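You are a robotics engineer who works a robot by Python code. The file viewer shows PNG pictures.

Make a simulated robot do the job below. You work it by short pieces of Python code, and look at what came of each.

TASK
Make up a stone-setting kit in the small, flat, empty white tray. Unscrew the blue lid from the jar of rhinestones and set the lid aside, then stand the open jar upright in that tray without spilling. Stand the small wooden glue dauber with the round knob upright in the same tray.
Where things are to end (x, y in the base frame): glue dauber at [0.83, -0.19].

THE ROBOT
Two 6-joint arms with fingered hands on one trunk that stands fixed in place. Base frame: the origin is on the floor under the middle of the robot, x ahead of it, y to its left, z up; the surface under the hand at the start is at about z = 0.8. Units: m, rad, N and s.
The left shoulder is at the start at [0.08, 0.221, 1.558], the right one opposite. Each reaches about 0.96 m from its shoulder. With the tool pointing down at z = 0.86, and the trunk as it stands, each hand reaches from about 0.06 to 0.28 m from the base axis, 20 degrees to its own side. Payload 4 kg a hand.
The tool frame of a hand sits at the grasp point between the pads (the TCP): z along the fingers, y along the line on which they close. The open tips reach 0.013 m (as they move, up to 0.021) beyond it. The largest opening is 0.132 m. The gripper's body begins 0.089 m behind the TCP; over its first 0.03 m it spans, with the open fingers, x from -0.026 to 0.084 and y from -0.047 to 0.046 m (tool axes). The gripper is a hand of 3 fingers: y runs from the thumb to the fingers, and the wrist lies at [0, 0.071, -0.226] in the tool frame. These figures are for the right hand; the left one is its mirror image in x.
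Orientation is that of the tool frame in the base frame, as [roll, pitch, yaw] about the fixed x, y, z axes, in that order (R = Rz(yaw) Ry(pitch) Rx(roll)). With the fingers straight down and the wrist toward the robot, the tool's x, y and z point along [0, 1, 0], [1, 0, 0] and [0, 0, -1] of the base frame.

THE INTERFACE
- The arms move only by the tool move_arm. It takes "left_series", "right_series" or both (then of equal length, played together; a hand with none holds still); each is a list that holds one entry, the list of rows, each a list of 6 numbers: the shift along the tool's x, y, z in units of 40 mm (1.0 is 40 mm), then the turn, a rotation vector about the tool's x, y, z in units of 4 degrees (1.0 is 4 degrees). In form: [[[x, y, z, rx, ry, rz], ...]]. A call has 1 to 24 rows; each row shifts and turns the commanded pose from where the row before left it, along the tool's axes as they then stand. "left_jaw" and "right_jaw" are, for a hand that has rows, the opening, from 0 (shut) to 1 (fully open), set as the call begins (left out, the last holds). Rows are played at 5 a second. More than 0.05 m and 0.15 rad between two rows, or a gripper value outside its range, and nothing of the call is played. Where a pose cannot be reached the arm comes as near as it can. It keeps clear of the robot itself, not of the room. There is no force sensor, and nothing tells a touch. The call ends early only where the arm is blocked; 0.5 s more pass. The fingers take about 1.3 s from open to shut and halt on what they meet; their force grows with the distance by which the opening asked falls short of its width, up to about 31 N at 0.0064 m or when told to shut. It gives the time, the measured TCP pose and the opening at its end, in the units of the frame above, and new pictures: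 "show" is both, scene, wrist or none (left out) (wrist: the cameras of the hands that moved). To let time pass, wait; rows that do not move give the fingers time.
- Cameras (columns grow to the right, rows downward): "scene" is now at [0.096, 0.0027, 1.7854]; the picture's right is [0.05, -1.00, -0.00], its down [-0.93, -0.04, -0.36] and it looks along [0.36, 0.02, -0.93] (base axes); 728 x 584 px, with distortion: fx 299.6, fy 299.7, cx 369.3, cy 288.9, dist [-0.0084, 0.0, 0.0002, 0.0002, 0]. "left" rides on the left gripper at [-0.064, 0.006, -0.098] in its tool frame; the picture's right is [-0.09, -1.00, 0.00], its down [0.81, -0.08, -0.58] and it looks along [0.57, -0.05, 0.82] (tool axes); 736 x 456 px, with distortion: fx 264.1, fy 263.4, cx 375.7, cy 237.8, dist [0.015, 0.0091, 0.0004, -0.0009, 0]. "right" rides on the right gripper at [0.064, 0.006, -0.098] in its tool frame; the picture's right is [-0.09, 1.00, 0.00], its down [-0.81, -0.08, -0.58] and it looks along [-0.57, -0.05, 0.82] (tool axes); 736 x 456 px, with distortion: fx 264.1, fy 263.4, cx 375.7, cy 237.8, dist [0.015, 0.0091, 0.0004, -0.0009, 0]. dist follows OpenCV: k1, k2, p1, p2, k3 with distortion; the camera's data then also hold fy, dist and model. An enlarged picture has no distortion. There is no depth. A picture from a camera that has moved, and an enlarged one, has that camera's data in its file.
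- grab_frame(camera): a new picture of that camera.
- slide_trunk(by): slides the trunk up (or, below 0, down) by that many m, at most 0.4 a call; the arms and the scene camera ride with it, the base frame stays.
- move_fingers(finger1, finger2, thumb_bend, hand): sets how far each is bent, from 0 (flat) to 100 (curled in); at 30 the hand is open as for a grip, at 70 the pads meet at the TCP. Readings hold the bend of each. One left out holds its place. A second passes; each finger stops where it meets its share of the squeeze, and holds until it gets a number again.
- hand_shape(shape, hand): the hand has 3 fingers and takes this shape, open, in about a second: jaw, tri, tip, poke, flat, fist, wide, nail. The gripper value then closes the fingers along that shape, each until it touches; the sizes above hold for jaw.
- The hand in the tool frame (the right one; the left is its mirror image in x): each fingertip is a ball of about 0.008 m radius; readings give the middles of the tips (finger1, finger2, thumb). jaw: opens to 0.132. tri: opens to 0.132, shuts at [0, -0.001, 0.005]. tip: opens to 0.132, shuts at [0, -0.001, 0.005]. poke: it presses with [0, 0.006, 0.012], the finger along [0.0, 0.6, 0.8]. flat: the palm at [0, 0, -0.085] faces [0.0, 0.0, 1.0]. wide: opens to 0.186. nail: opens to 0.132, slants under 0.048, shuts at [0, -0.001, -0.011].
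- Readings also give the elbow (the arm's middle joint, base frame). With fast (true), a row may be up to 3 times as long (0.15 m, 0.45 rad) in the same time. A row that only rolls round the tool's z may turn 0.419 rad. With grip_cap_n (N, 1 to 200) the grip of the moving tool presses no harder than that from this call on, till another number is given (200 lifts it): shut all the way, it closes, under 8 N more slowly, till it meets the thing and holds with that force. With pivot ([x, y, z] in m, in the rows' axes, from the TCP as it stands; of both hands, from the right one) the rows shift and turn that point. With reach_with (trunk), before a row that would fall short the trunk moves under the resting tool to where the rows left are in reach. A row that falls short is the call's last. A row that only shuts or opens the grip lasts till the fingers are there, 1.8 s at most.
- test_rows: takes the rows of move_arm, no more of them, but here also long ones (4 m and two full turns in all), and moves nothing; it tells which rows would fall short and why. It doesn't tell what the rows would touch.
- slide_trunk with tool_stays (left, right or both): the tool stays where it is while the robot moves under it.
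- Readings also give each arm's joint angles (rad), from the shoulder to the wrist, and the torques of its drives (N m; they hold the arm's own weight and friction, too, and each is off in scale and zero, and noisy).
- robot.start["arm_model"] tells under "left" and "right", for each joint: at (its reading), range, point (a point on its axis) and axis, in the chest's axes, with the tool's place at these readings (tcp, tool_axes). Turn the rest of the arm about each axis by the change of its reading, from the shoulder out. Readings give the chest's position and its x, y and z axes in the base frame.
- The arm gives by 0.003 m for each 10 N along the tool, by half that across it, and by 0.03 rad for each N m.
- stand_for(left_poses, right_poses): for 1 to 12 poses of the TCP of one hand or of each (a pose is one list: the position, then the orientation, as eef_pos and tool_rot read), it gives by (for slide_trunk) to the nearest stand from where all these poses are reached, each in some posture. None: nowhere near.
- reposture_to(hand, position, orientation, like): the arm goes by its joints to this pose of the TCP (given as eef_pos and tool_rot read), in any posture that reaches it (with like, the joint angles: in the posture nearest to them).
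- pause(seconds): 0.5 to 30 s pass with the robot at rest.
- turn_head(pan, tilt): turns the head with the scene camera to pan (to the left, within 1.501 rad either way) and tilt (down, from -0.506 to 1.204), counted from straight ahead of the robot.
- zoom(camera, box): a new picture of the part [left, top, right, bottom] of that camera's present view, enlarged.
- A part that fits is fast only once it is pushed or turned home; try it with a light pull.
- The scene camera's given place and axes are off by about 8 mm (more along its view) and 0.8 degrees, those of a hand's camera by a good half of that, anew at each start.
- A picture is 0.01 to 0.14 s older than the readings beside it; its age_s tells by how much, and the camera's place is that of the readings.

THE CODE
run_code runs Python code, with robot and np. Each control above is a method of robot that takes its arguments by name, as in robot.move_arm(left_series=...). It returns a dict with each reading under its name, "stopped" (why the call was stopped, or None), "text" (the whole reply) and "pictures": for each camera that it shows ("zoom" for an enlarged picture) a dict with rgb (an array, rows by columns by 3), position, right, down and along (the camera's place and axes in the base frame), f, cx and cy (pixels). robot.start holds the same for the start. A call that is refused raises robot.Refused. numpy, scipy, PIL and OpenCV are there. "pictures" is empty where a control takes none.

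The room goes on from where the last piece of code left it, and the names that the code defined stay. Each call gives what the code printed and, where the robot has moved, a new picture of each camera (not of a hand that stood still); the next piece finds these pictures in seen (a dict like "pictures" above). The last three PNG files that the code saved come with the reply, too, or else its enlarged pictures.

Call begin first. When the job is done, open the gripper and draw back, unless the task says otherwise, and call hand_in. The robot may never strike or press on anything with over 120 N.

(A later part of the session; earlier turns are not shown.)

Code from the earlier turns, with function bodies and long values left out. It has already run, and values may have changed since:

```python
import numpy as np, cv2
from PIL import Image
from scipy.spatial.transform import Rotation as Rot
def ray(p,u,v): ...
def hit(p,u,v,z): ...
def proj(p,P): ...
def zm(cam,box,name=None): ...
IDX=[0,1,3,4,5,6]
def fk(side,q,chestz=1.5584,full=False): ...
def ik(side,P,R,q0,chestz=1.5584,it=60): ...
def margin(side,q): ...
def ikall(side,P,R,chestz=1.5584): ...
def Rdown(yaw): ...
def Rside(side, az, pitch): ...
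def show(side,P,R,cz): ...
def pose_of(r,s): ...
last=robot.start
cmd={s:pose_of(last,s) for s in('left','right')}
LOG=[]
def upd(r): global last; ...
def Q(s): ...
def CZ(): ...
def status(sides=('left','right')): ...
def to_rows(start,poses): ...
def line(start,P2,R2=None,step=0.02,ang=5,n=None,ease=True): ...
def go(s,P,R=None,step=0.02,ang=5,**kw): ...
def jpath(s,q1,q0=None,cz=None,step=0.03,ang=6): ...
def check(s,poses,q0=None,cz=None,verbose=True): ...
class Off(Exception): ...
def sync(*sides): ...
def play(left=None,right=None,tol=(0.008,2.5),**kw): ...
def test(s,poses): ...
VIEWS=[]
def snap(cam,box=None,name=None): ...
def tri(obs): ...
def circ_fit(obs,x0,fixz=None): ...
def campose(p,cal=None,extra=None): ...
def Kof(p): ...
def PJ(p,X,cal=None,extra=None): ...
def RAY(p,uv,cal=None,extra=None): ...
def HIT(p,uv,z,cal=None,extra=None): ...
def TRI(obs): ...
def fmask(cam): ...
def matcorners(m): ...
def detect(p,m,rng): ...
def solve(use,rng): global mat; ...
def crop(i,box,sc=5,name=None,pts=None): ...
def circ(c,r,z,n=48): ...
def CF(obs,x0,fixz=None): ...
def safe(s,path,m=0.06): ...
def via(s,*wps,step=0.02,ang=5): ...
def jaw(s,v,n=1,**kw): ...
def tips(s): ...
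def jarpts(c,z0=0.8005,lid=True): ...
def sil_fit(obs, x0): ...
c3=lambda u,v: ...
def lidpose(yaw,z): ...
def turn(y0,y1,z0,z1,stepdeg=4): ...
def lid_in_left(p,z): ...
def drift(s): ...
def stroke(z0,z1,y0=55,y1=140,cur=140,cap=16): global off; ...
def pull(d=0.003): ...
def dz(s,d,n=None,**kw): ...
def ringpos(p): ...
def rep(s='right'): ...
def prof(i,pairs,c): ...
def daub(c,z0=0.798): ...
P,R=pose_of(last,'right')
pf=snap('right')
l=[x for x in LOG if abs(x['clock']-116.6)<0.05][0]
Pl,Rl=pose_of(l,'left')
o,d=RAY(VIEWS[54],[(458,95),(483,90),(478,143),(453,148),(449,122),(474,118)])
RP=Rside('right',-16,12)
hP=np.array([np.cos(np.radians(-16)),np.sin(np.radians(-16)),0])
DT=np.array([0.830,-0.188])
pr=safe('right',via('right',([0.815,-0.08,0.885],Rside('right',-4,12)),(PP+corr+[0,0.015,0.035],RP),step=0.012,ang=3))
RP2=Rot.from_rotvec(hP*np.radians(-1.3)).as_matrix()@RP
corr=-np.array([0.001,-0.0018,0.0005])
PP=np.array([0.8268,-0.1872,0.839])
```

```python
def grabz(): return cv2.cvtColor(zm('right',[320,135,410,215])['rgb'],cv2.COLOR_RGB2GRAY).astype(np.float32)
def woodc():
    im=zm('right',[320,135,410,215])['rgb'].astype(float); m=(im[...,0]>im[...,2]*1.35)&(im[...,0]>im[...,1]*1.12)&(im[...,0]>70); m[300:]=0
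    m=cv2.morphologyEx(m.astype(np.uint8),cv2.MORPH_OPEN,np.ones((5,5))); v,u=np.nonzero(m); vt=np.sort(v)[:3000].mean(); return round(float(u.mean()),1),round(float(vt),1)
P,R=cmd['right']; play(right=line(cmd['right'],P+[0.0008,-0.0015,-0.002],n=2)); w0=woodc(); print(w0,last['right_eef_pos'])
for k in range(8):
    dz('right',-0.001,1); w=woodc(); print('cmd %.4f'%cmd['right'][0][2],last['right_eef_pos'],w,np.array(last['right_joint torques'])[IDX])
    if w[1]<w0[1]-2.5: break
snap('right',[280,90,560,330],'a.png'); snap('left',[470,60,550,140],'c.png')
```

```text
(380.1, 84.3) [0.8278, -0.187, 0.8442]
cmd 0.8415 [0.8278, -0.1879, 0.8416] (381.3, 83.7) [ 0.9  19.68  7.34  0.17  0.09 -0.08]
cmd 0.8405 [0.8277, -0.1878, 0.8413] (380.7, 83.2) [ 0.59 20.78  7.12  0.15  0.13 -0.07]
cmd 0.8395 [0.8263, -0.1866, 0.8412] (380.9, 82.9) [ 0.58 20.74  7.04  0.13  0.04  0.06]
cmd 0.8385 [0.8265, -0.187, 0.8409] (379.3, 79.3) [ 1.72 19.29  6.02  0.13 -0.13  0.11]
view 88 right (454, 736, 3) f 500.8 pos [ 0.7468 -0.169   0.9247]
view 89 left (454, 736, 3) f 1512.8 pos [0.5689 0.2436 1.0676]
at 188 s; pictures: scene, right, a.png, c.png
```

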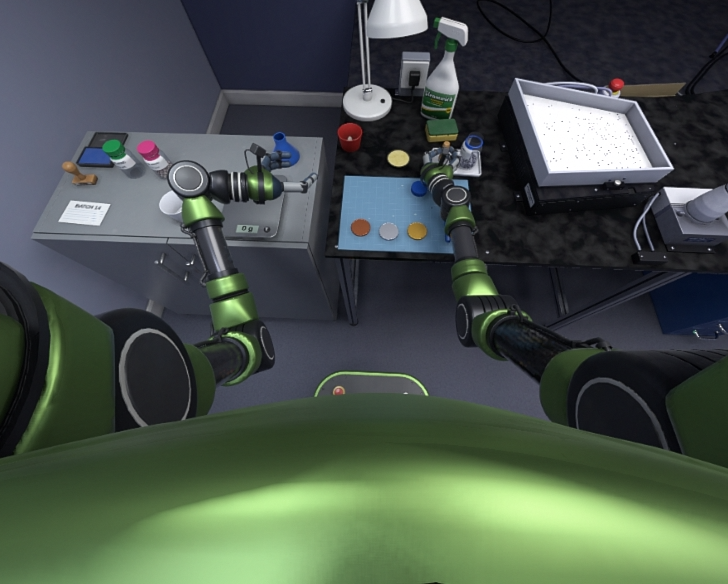

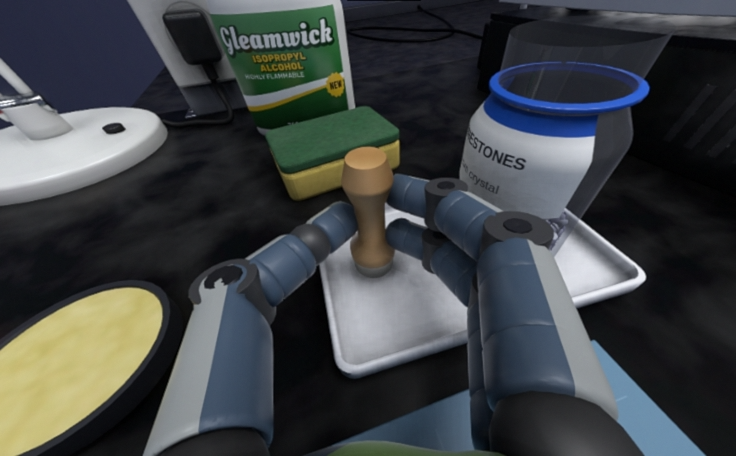

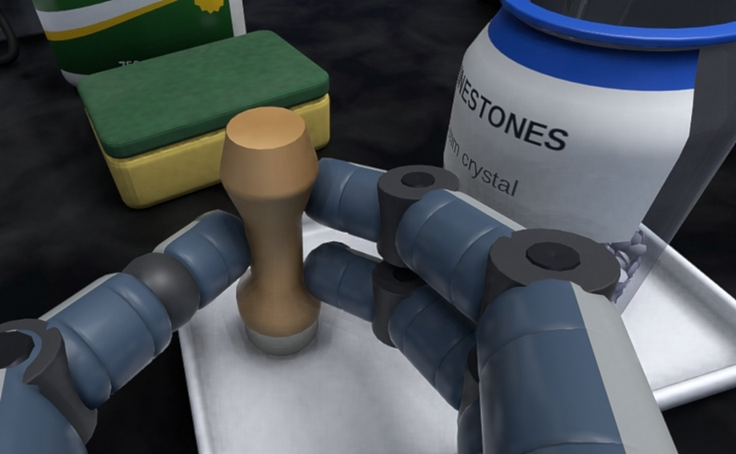

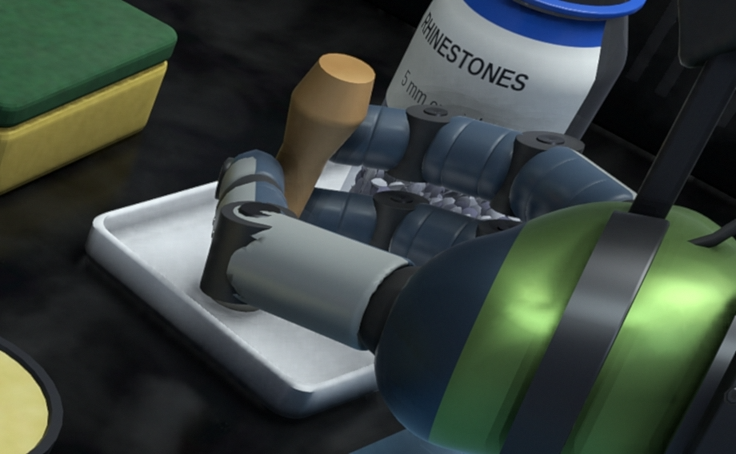

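```python
dz('right',0.0005,1)
jaw('right',0.0,grip_cap_n=1.5); jaw('right',0.13); r=jaw('right',0.19); status(['right']); print(r['right_fingertips'])
snap('right',[280,90,560,330],'a.png'); snap('left',[470,60,550,140],'c.png')
```

```text
right P [ 0.8287 -0.1882  0.8399] dP(mm) [ 2.1 -1.3  0.9] dR(deg) [ 0.   -0.4  -0.18] gap 0.0252 bend [63.0, 63.0, 62.0] 
   q [-0.052  0.394  1.058  1.426 -0.368  0.208] tq [ 0.72 20.87  6.9   0.17  0.04 -0.04]
chest [0.0028, 0.0005, 1.2972] clock 190.8
[[0.012, 0.0196, 0.0046], [-0.0123, 0.0197, 0.004], [0.0, -0.0219, 0.0039]]
view 90 right (454, 736, 3) f 500.8 pos [ 0.7467 -0.1697  0.9238]
view 91 left (454, 736, 3) f 1512.8 pos [0.5691 0.2435 1.0675]
at 191 s; pictures: scene, right, a.png, c.png
```

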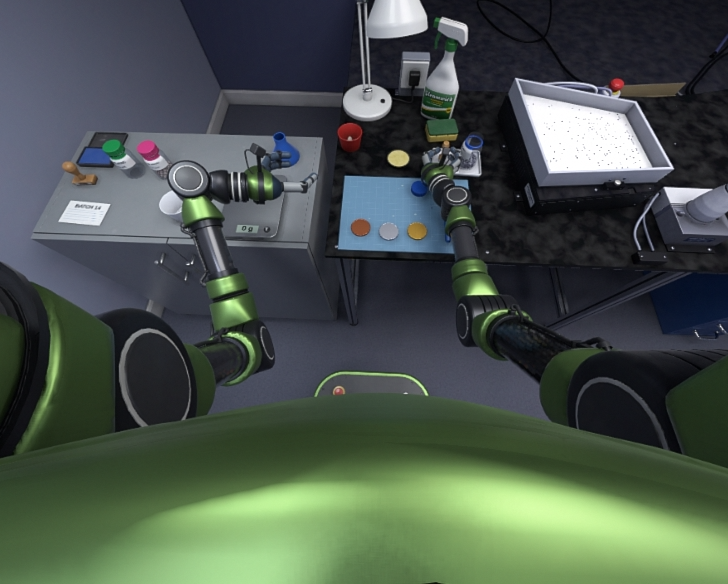

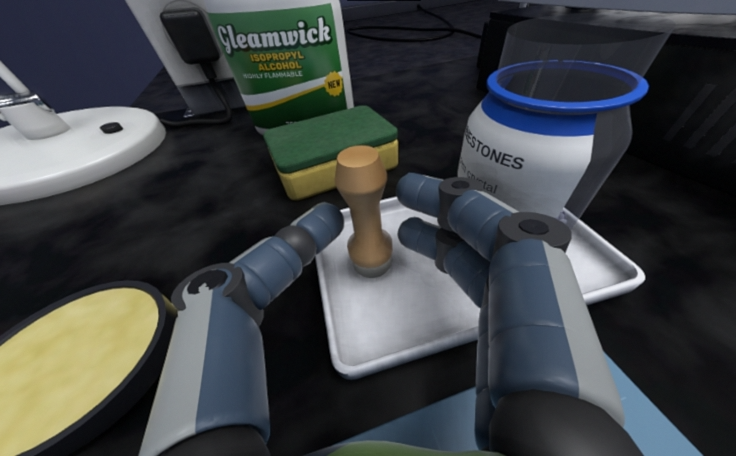

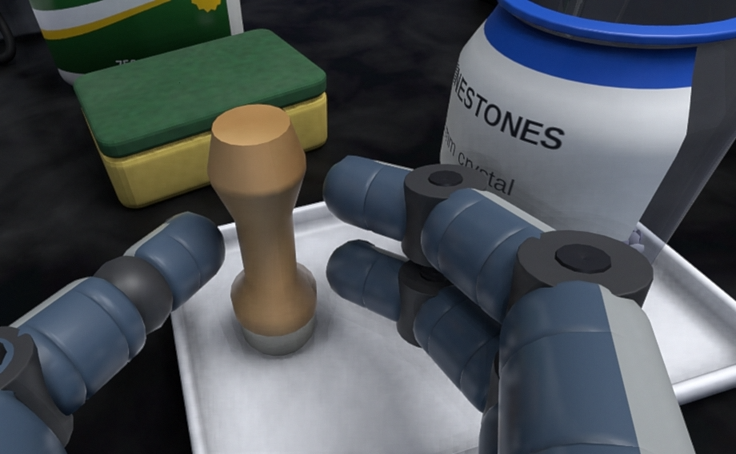

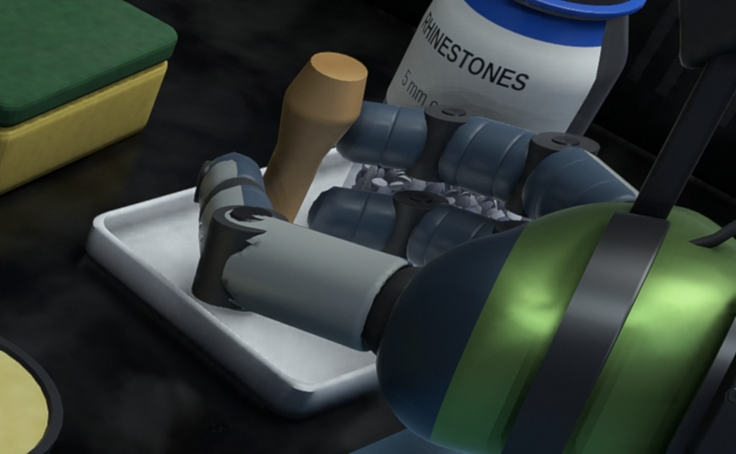

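```python
P,R=cmd['right']
play(right=safe('right',via('right',(P-0.018*hP+[0,0,0.001],R),(P-0.05*hP+[0,0,0.015],R),step=0.005)))
play(right=safe('right',via('right',(P-0.09*hP+[0,0,0.07],R),([0.66,-0.18,0.97],Rside('right',-10,25)),step=0.015)))
jaw('right',1.0,grip_cap_n=200); jaw('left',1.0); status()
snap('right',[270,80,520,280],'a.png'); snap('scene',[405,120,495,200],'b.png'); snap('left',[440,40,600,160],'c.png')
```

```text
right n 13 min margin 1.02 err 0.0000 jump 0.04 end q [-0.0885  0.2448  1.3194  1.0967 -0.376   0.5613]
right n 14 min margin 0.50 err 0.0000 jump 0.10 end q [-0.0181  0.0402  2.064   0.6265 -1.0142  1.2991]
left P [0.62   0.2006 0.9704] dP(mm) [0.  0.6 0.4] dR(deg) [0.18 0.   0.14] gap 0.1307 bend [30.0, 30.0, 31.0] 
   q [ 0.37   0.206  1.827  1.365 -1.824  0.665] tq [ 0.35 12.02  5.5   0.76  0.9  -0.22]
right P [ 0.661  -0.1789  0.971 ] dP(mm) [1.  1.1 1. ] dR(deg) [-0.17 -0.35 -0.38] gap 0.1322 bend [30.0, 30.0, 27.0] 
   q [-0.024  0.035  2.07   0.614 -1.002  1.306] tq [ 0.92 12.92  6.83  0.26  0.69 -0.1 ]
chest [0.0023, 0.0007, 1.2986] clock 199.8
view 92 right (454, 736, 3) f 601.2 pos [ 0.5991 -0.1731  1.0699]
view 93 scene (581, 728, 3) f 2159.4 pos [0.093  0.0032 1.5257]
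view 94 left (454, 736, 3) f 1006.1 pos [0.5691 0.2434 1.0674]
at 200 s; pictures: scene, right, left, a.png, b.png, c.png
```

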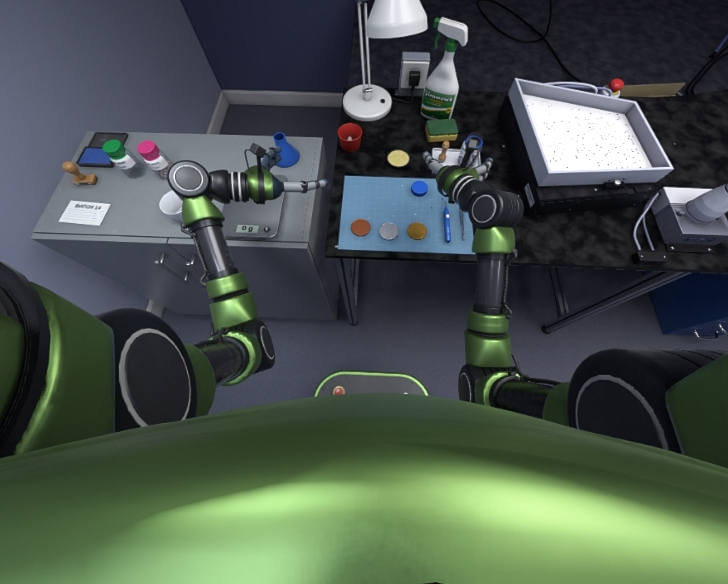

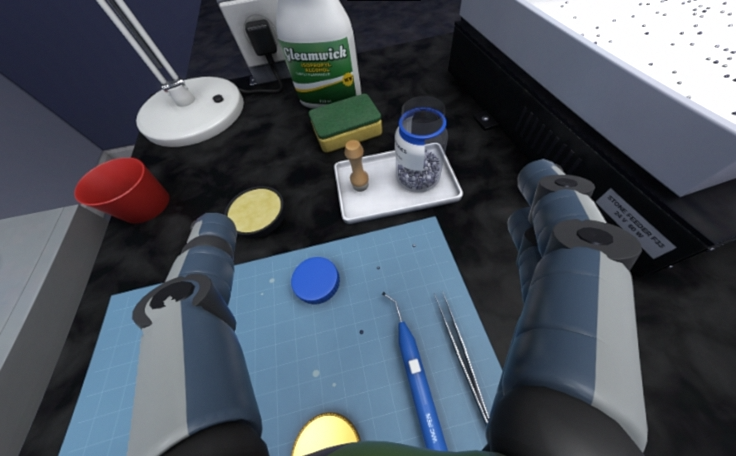

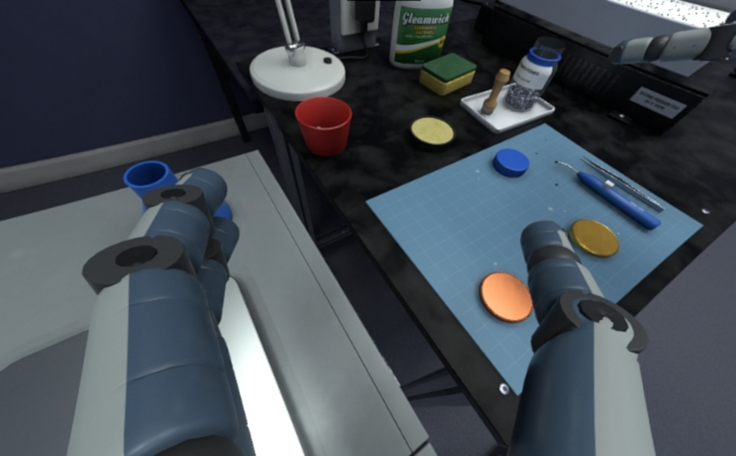

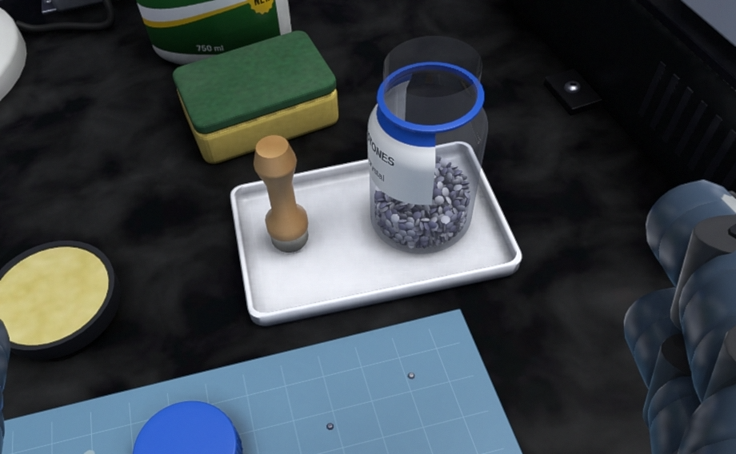

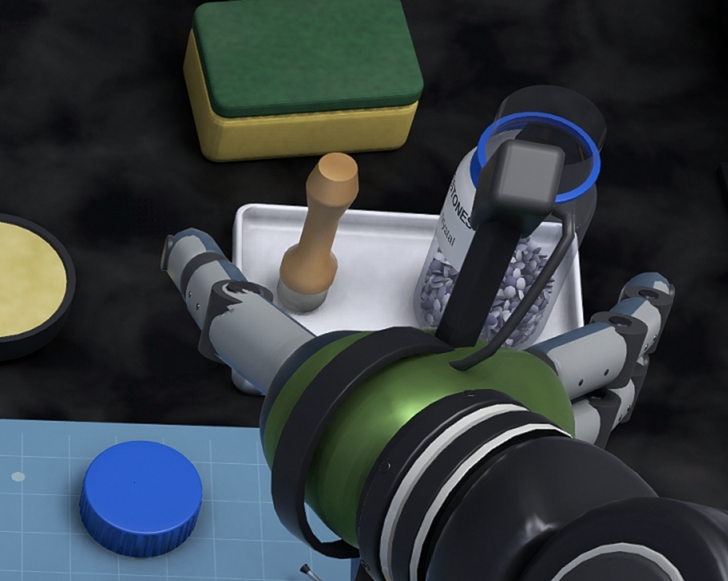

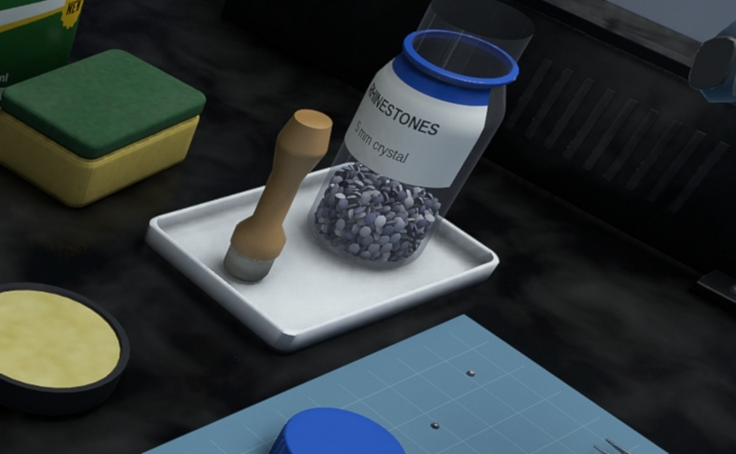

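```python
print('dauber top',TRI([(92,272,146),(93,338,167),(94,313,119)]),'foot',TRI([(92,290,238),(93,302,293),(94,246,264)]))
play(right=safe('right',via('right',([0.60,-0.33,1.02],Rside('right',5,30)),step=0.02)))
upd(robot.pause(seconds=3))
e=snap('scene',[325,95,505,265],'a.png')
def ortho(p):
    xs=np.arange(1.05,0.47,-0.001); ys=np.arange(0.17,-0.40,-0.001); G=np.array([(x,y,0.803) for x in xs for y in ys]); uv=PJ(p,G).reshape(len(xs),len(ys),2).astype(np.float32)
    return cv2.remap(np.ascontiguousarray(p['rgb']),uv[...,0],uv[...,1],cv2.INTER_LINEAR)
Image.fromarray(np.hstack([ortho(VIEWS[0]),ortho(e)])).save('b.png'); status()
```

```text
dauber top (array([ 0.8316, -0.1888,  0.871 ]), [0.9, 1.1, 0.3]) foot (array([ 0.8311, -0.1887,  0.8052]), [1.1, 1.1, 0.8])
right n 10 min margin 0.31 err 0.0000 jump 0.08 end q [ 0.535   0.1768  2.1123  1.1593 -1.6993  1.0826]
view 95 scene (581, 728, 3) f 1017.7 pos [0.093  0.0025 1.5257]
left P [0.6198 0.2006 0.9711] dP(mm) [-0.2  0.6  1.1] dR(deg) [0.18 0.   0.14] gap 0.1307 bend [30.0, 30.0, 31.0] 
   q [ 0.367  0.204  1.827  1.363 -1.822  0.665] tq [ 1.05 12.33  6.11  0.84  0.81 -0.11]
right P [ 0.6009 -0.3303  1.0191] dP(mm) [ 0.9 -0.3 -0.9] dR(deg) [-0.14 -0.23 -0.18] gap 0.1322 bend [30.0, 30.0, 27.0] 
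   q [ 0.538  0.169  2.126  1.161 -1.698  1.084] tq [ 0.93 14.49  5.91  0.53  0.45  0.03]
chest [0.0021, 0.0, 1.2976] clock 205.4
at 205 s; pictures: scene, right, a.png, b.png
```

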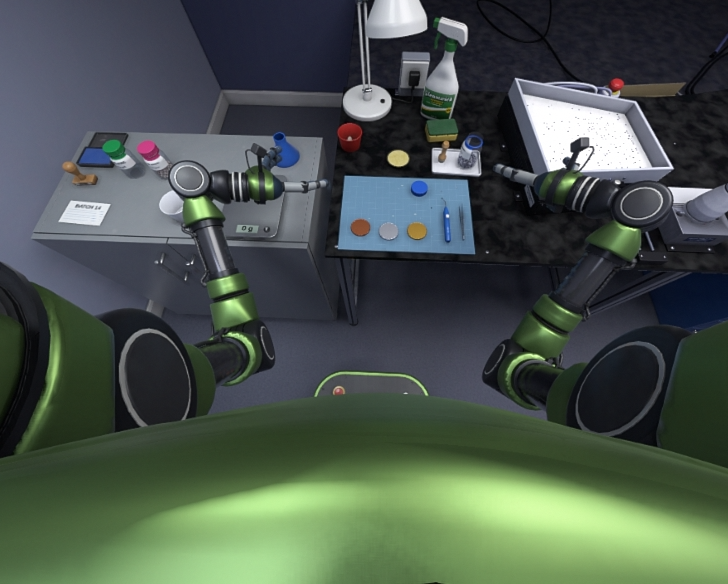

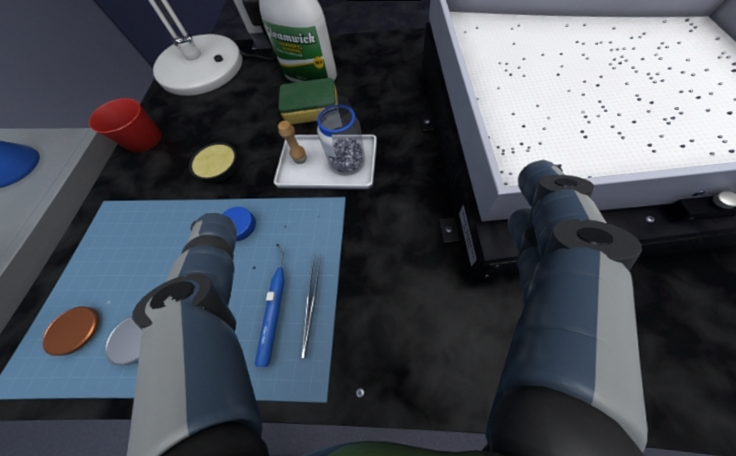

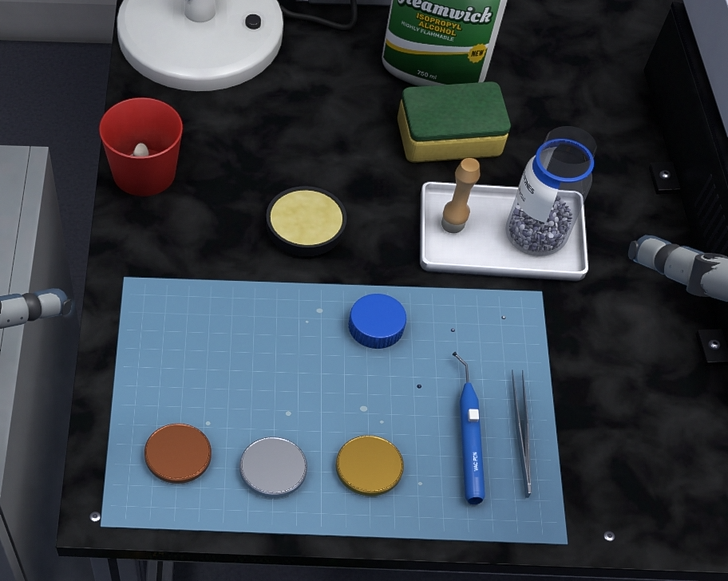

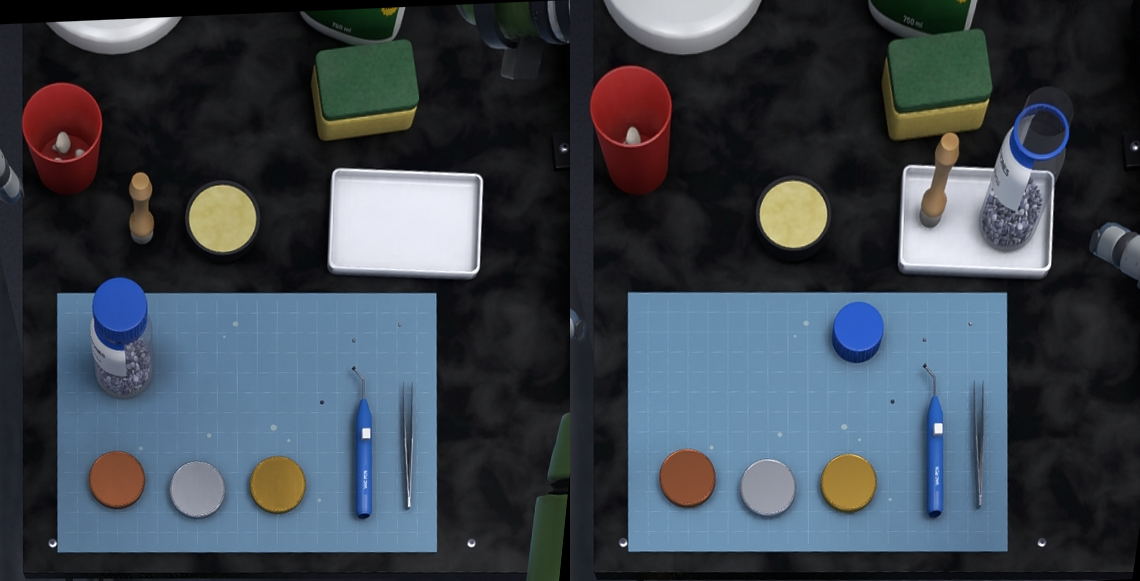

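Request:
hand_in()

```text
Handed in.
```

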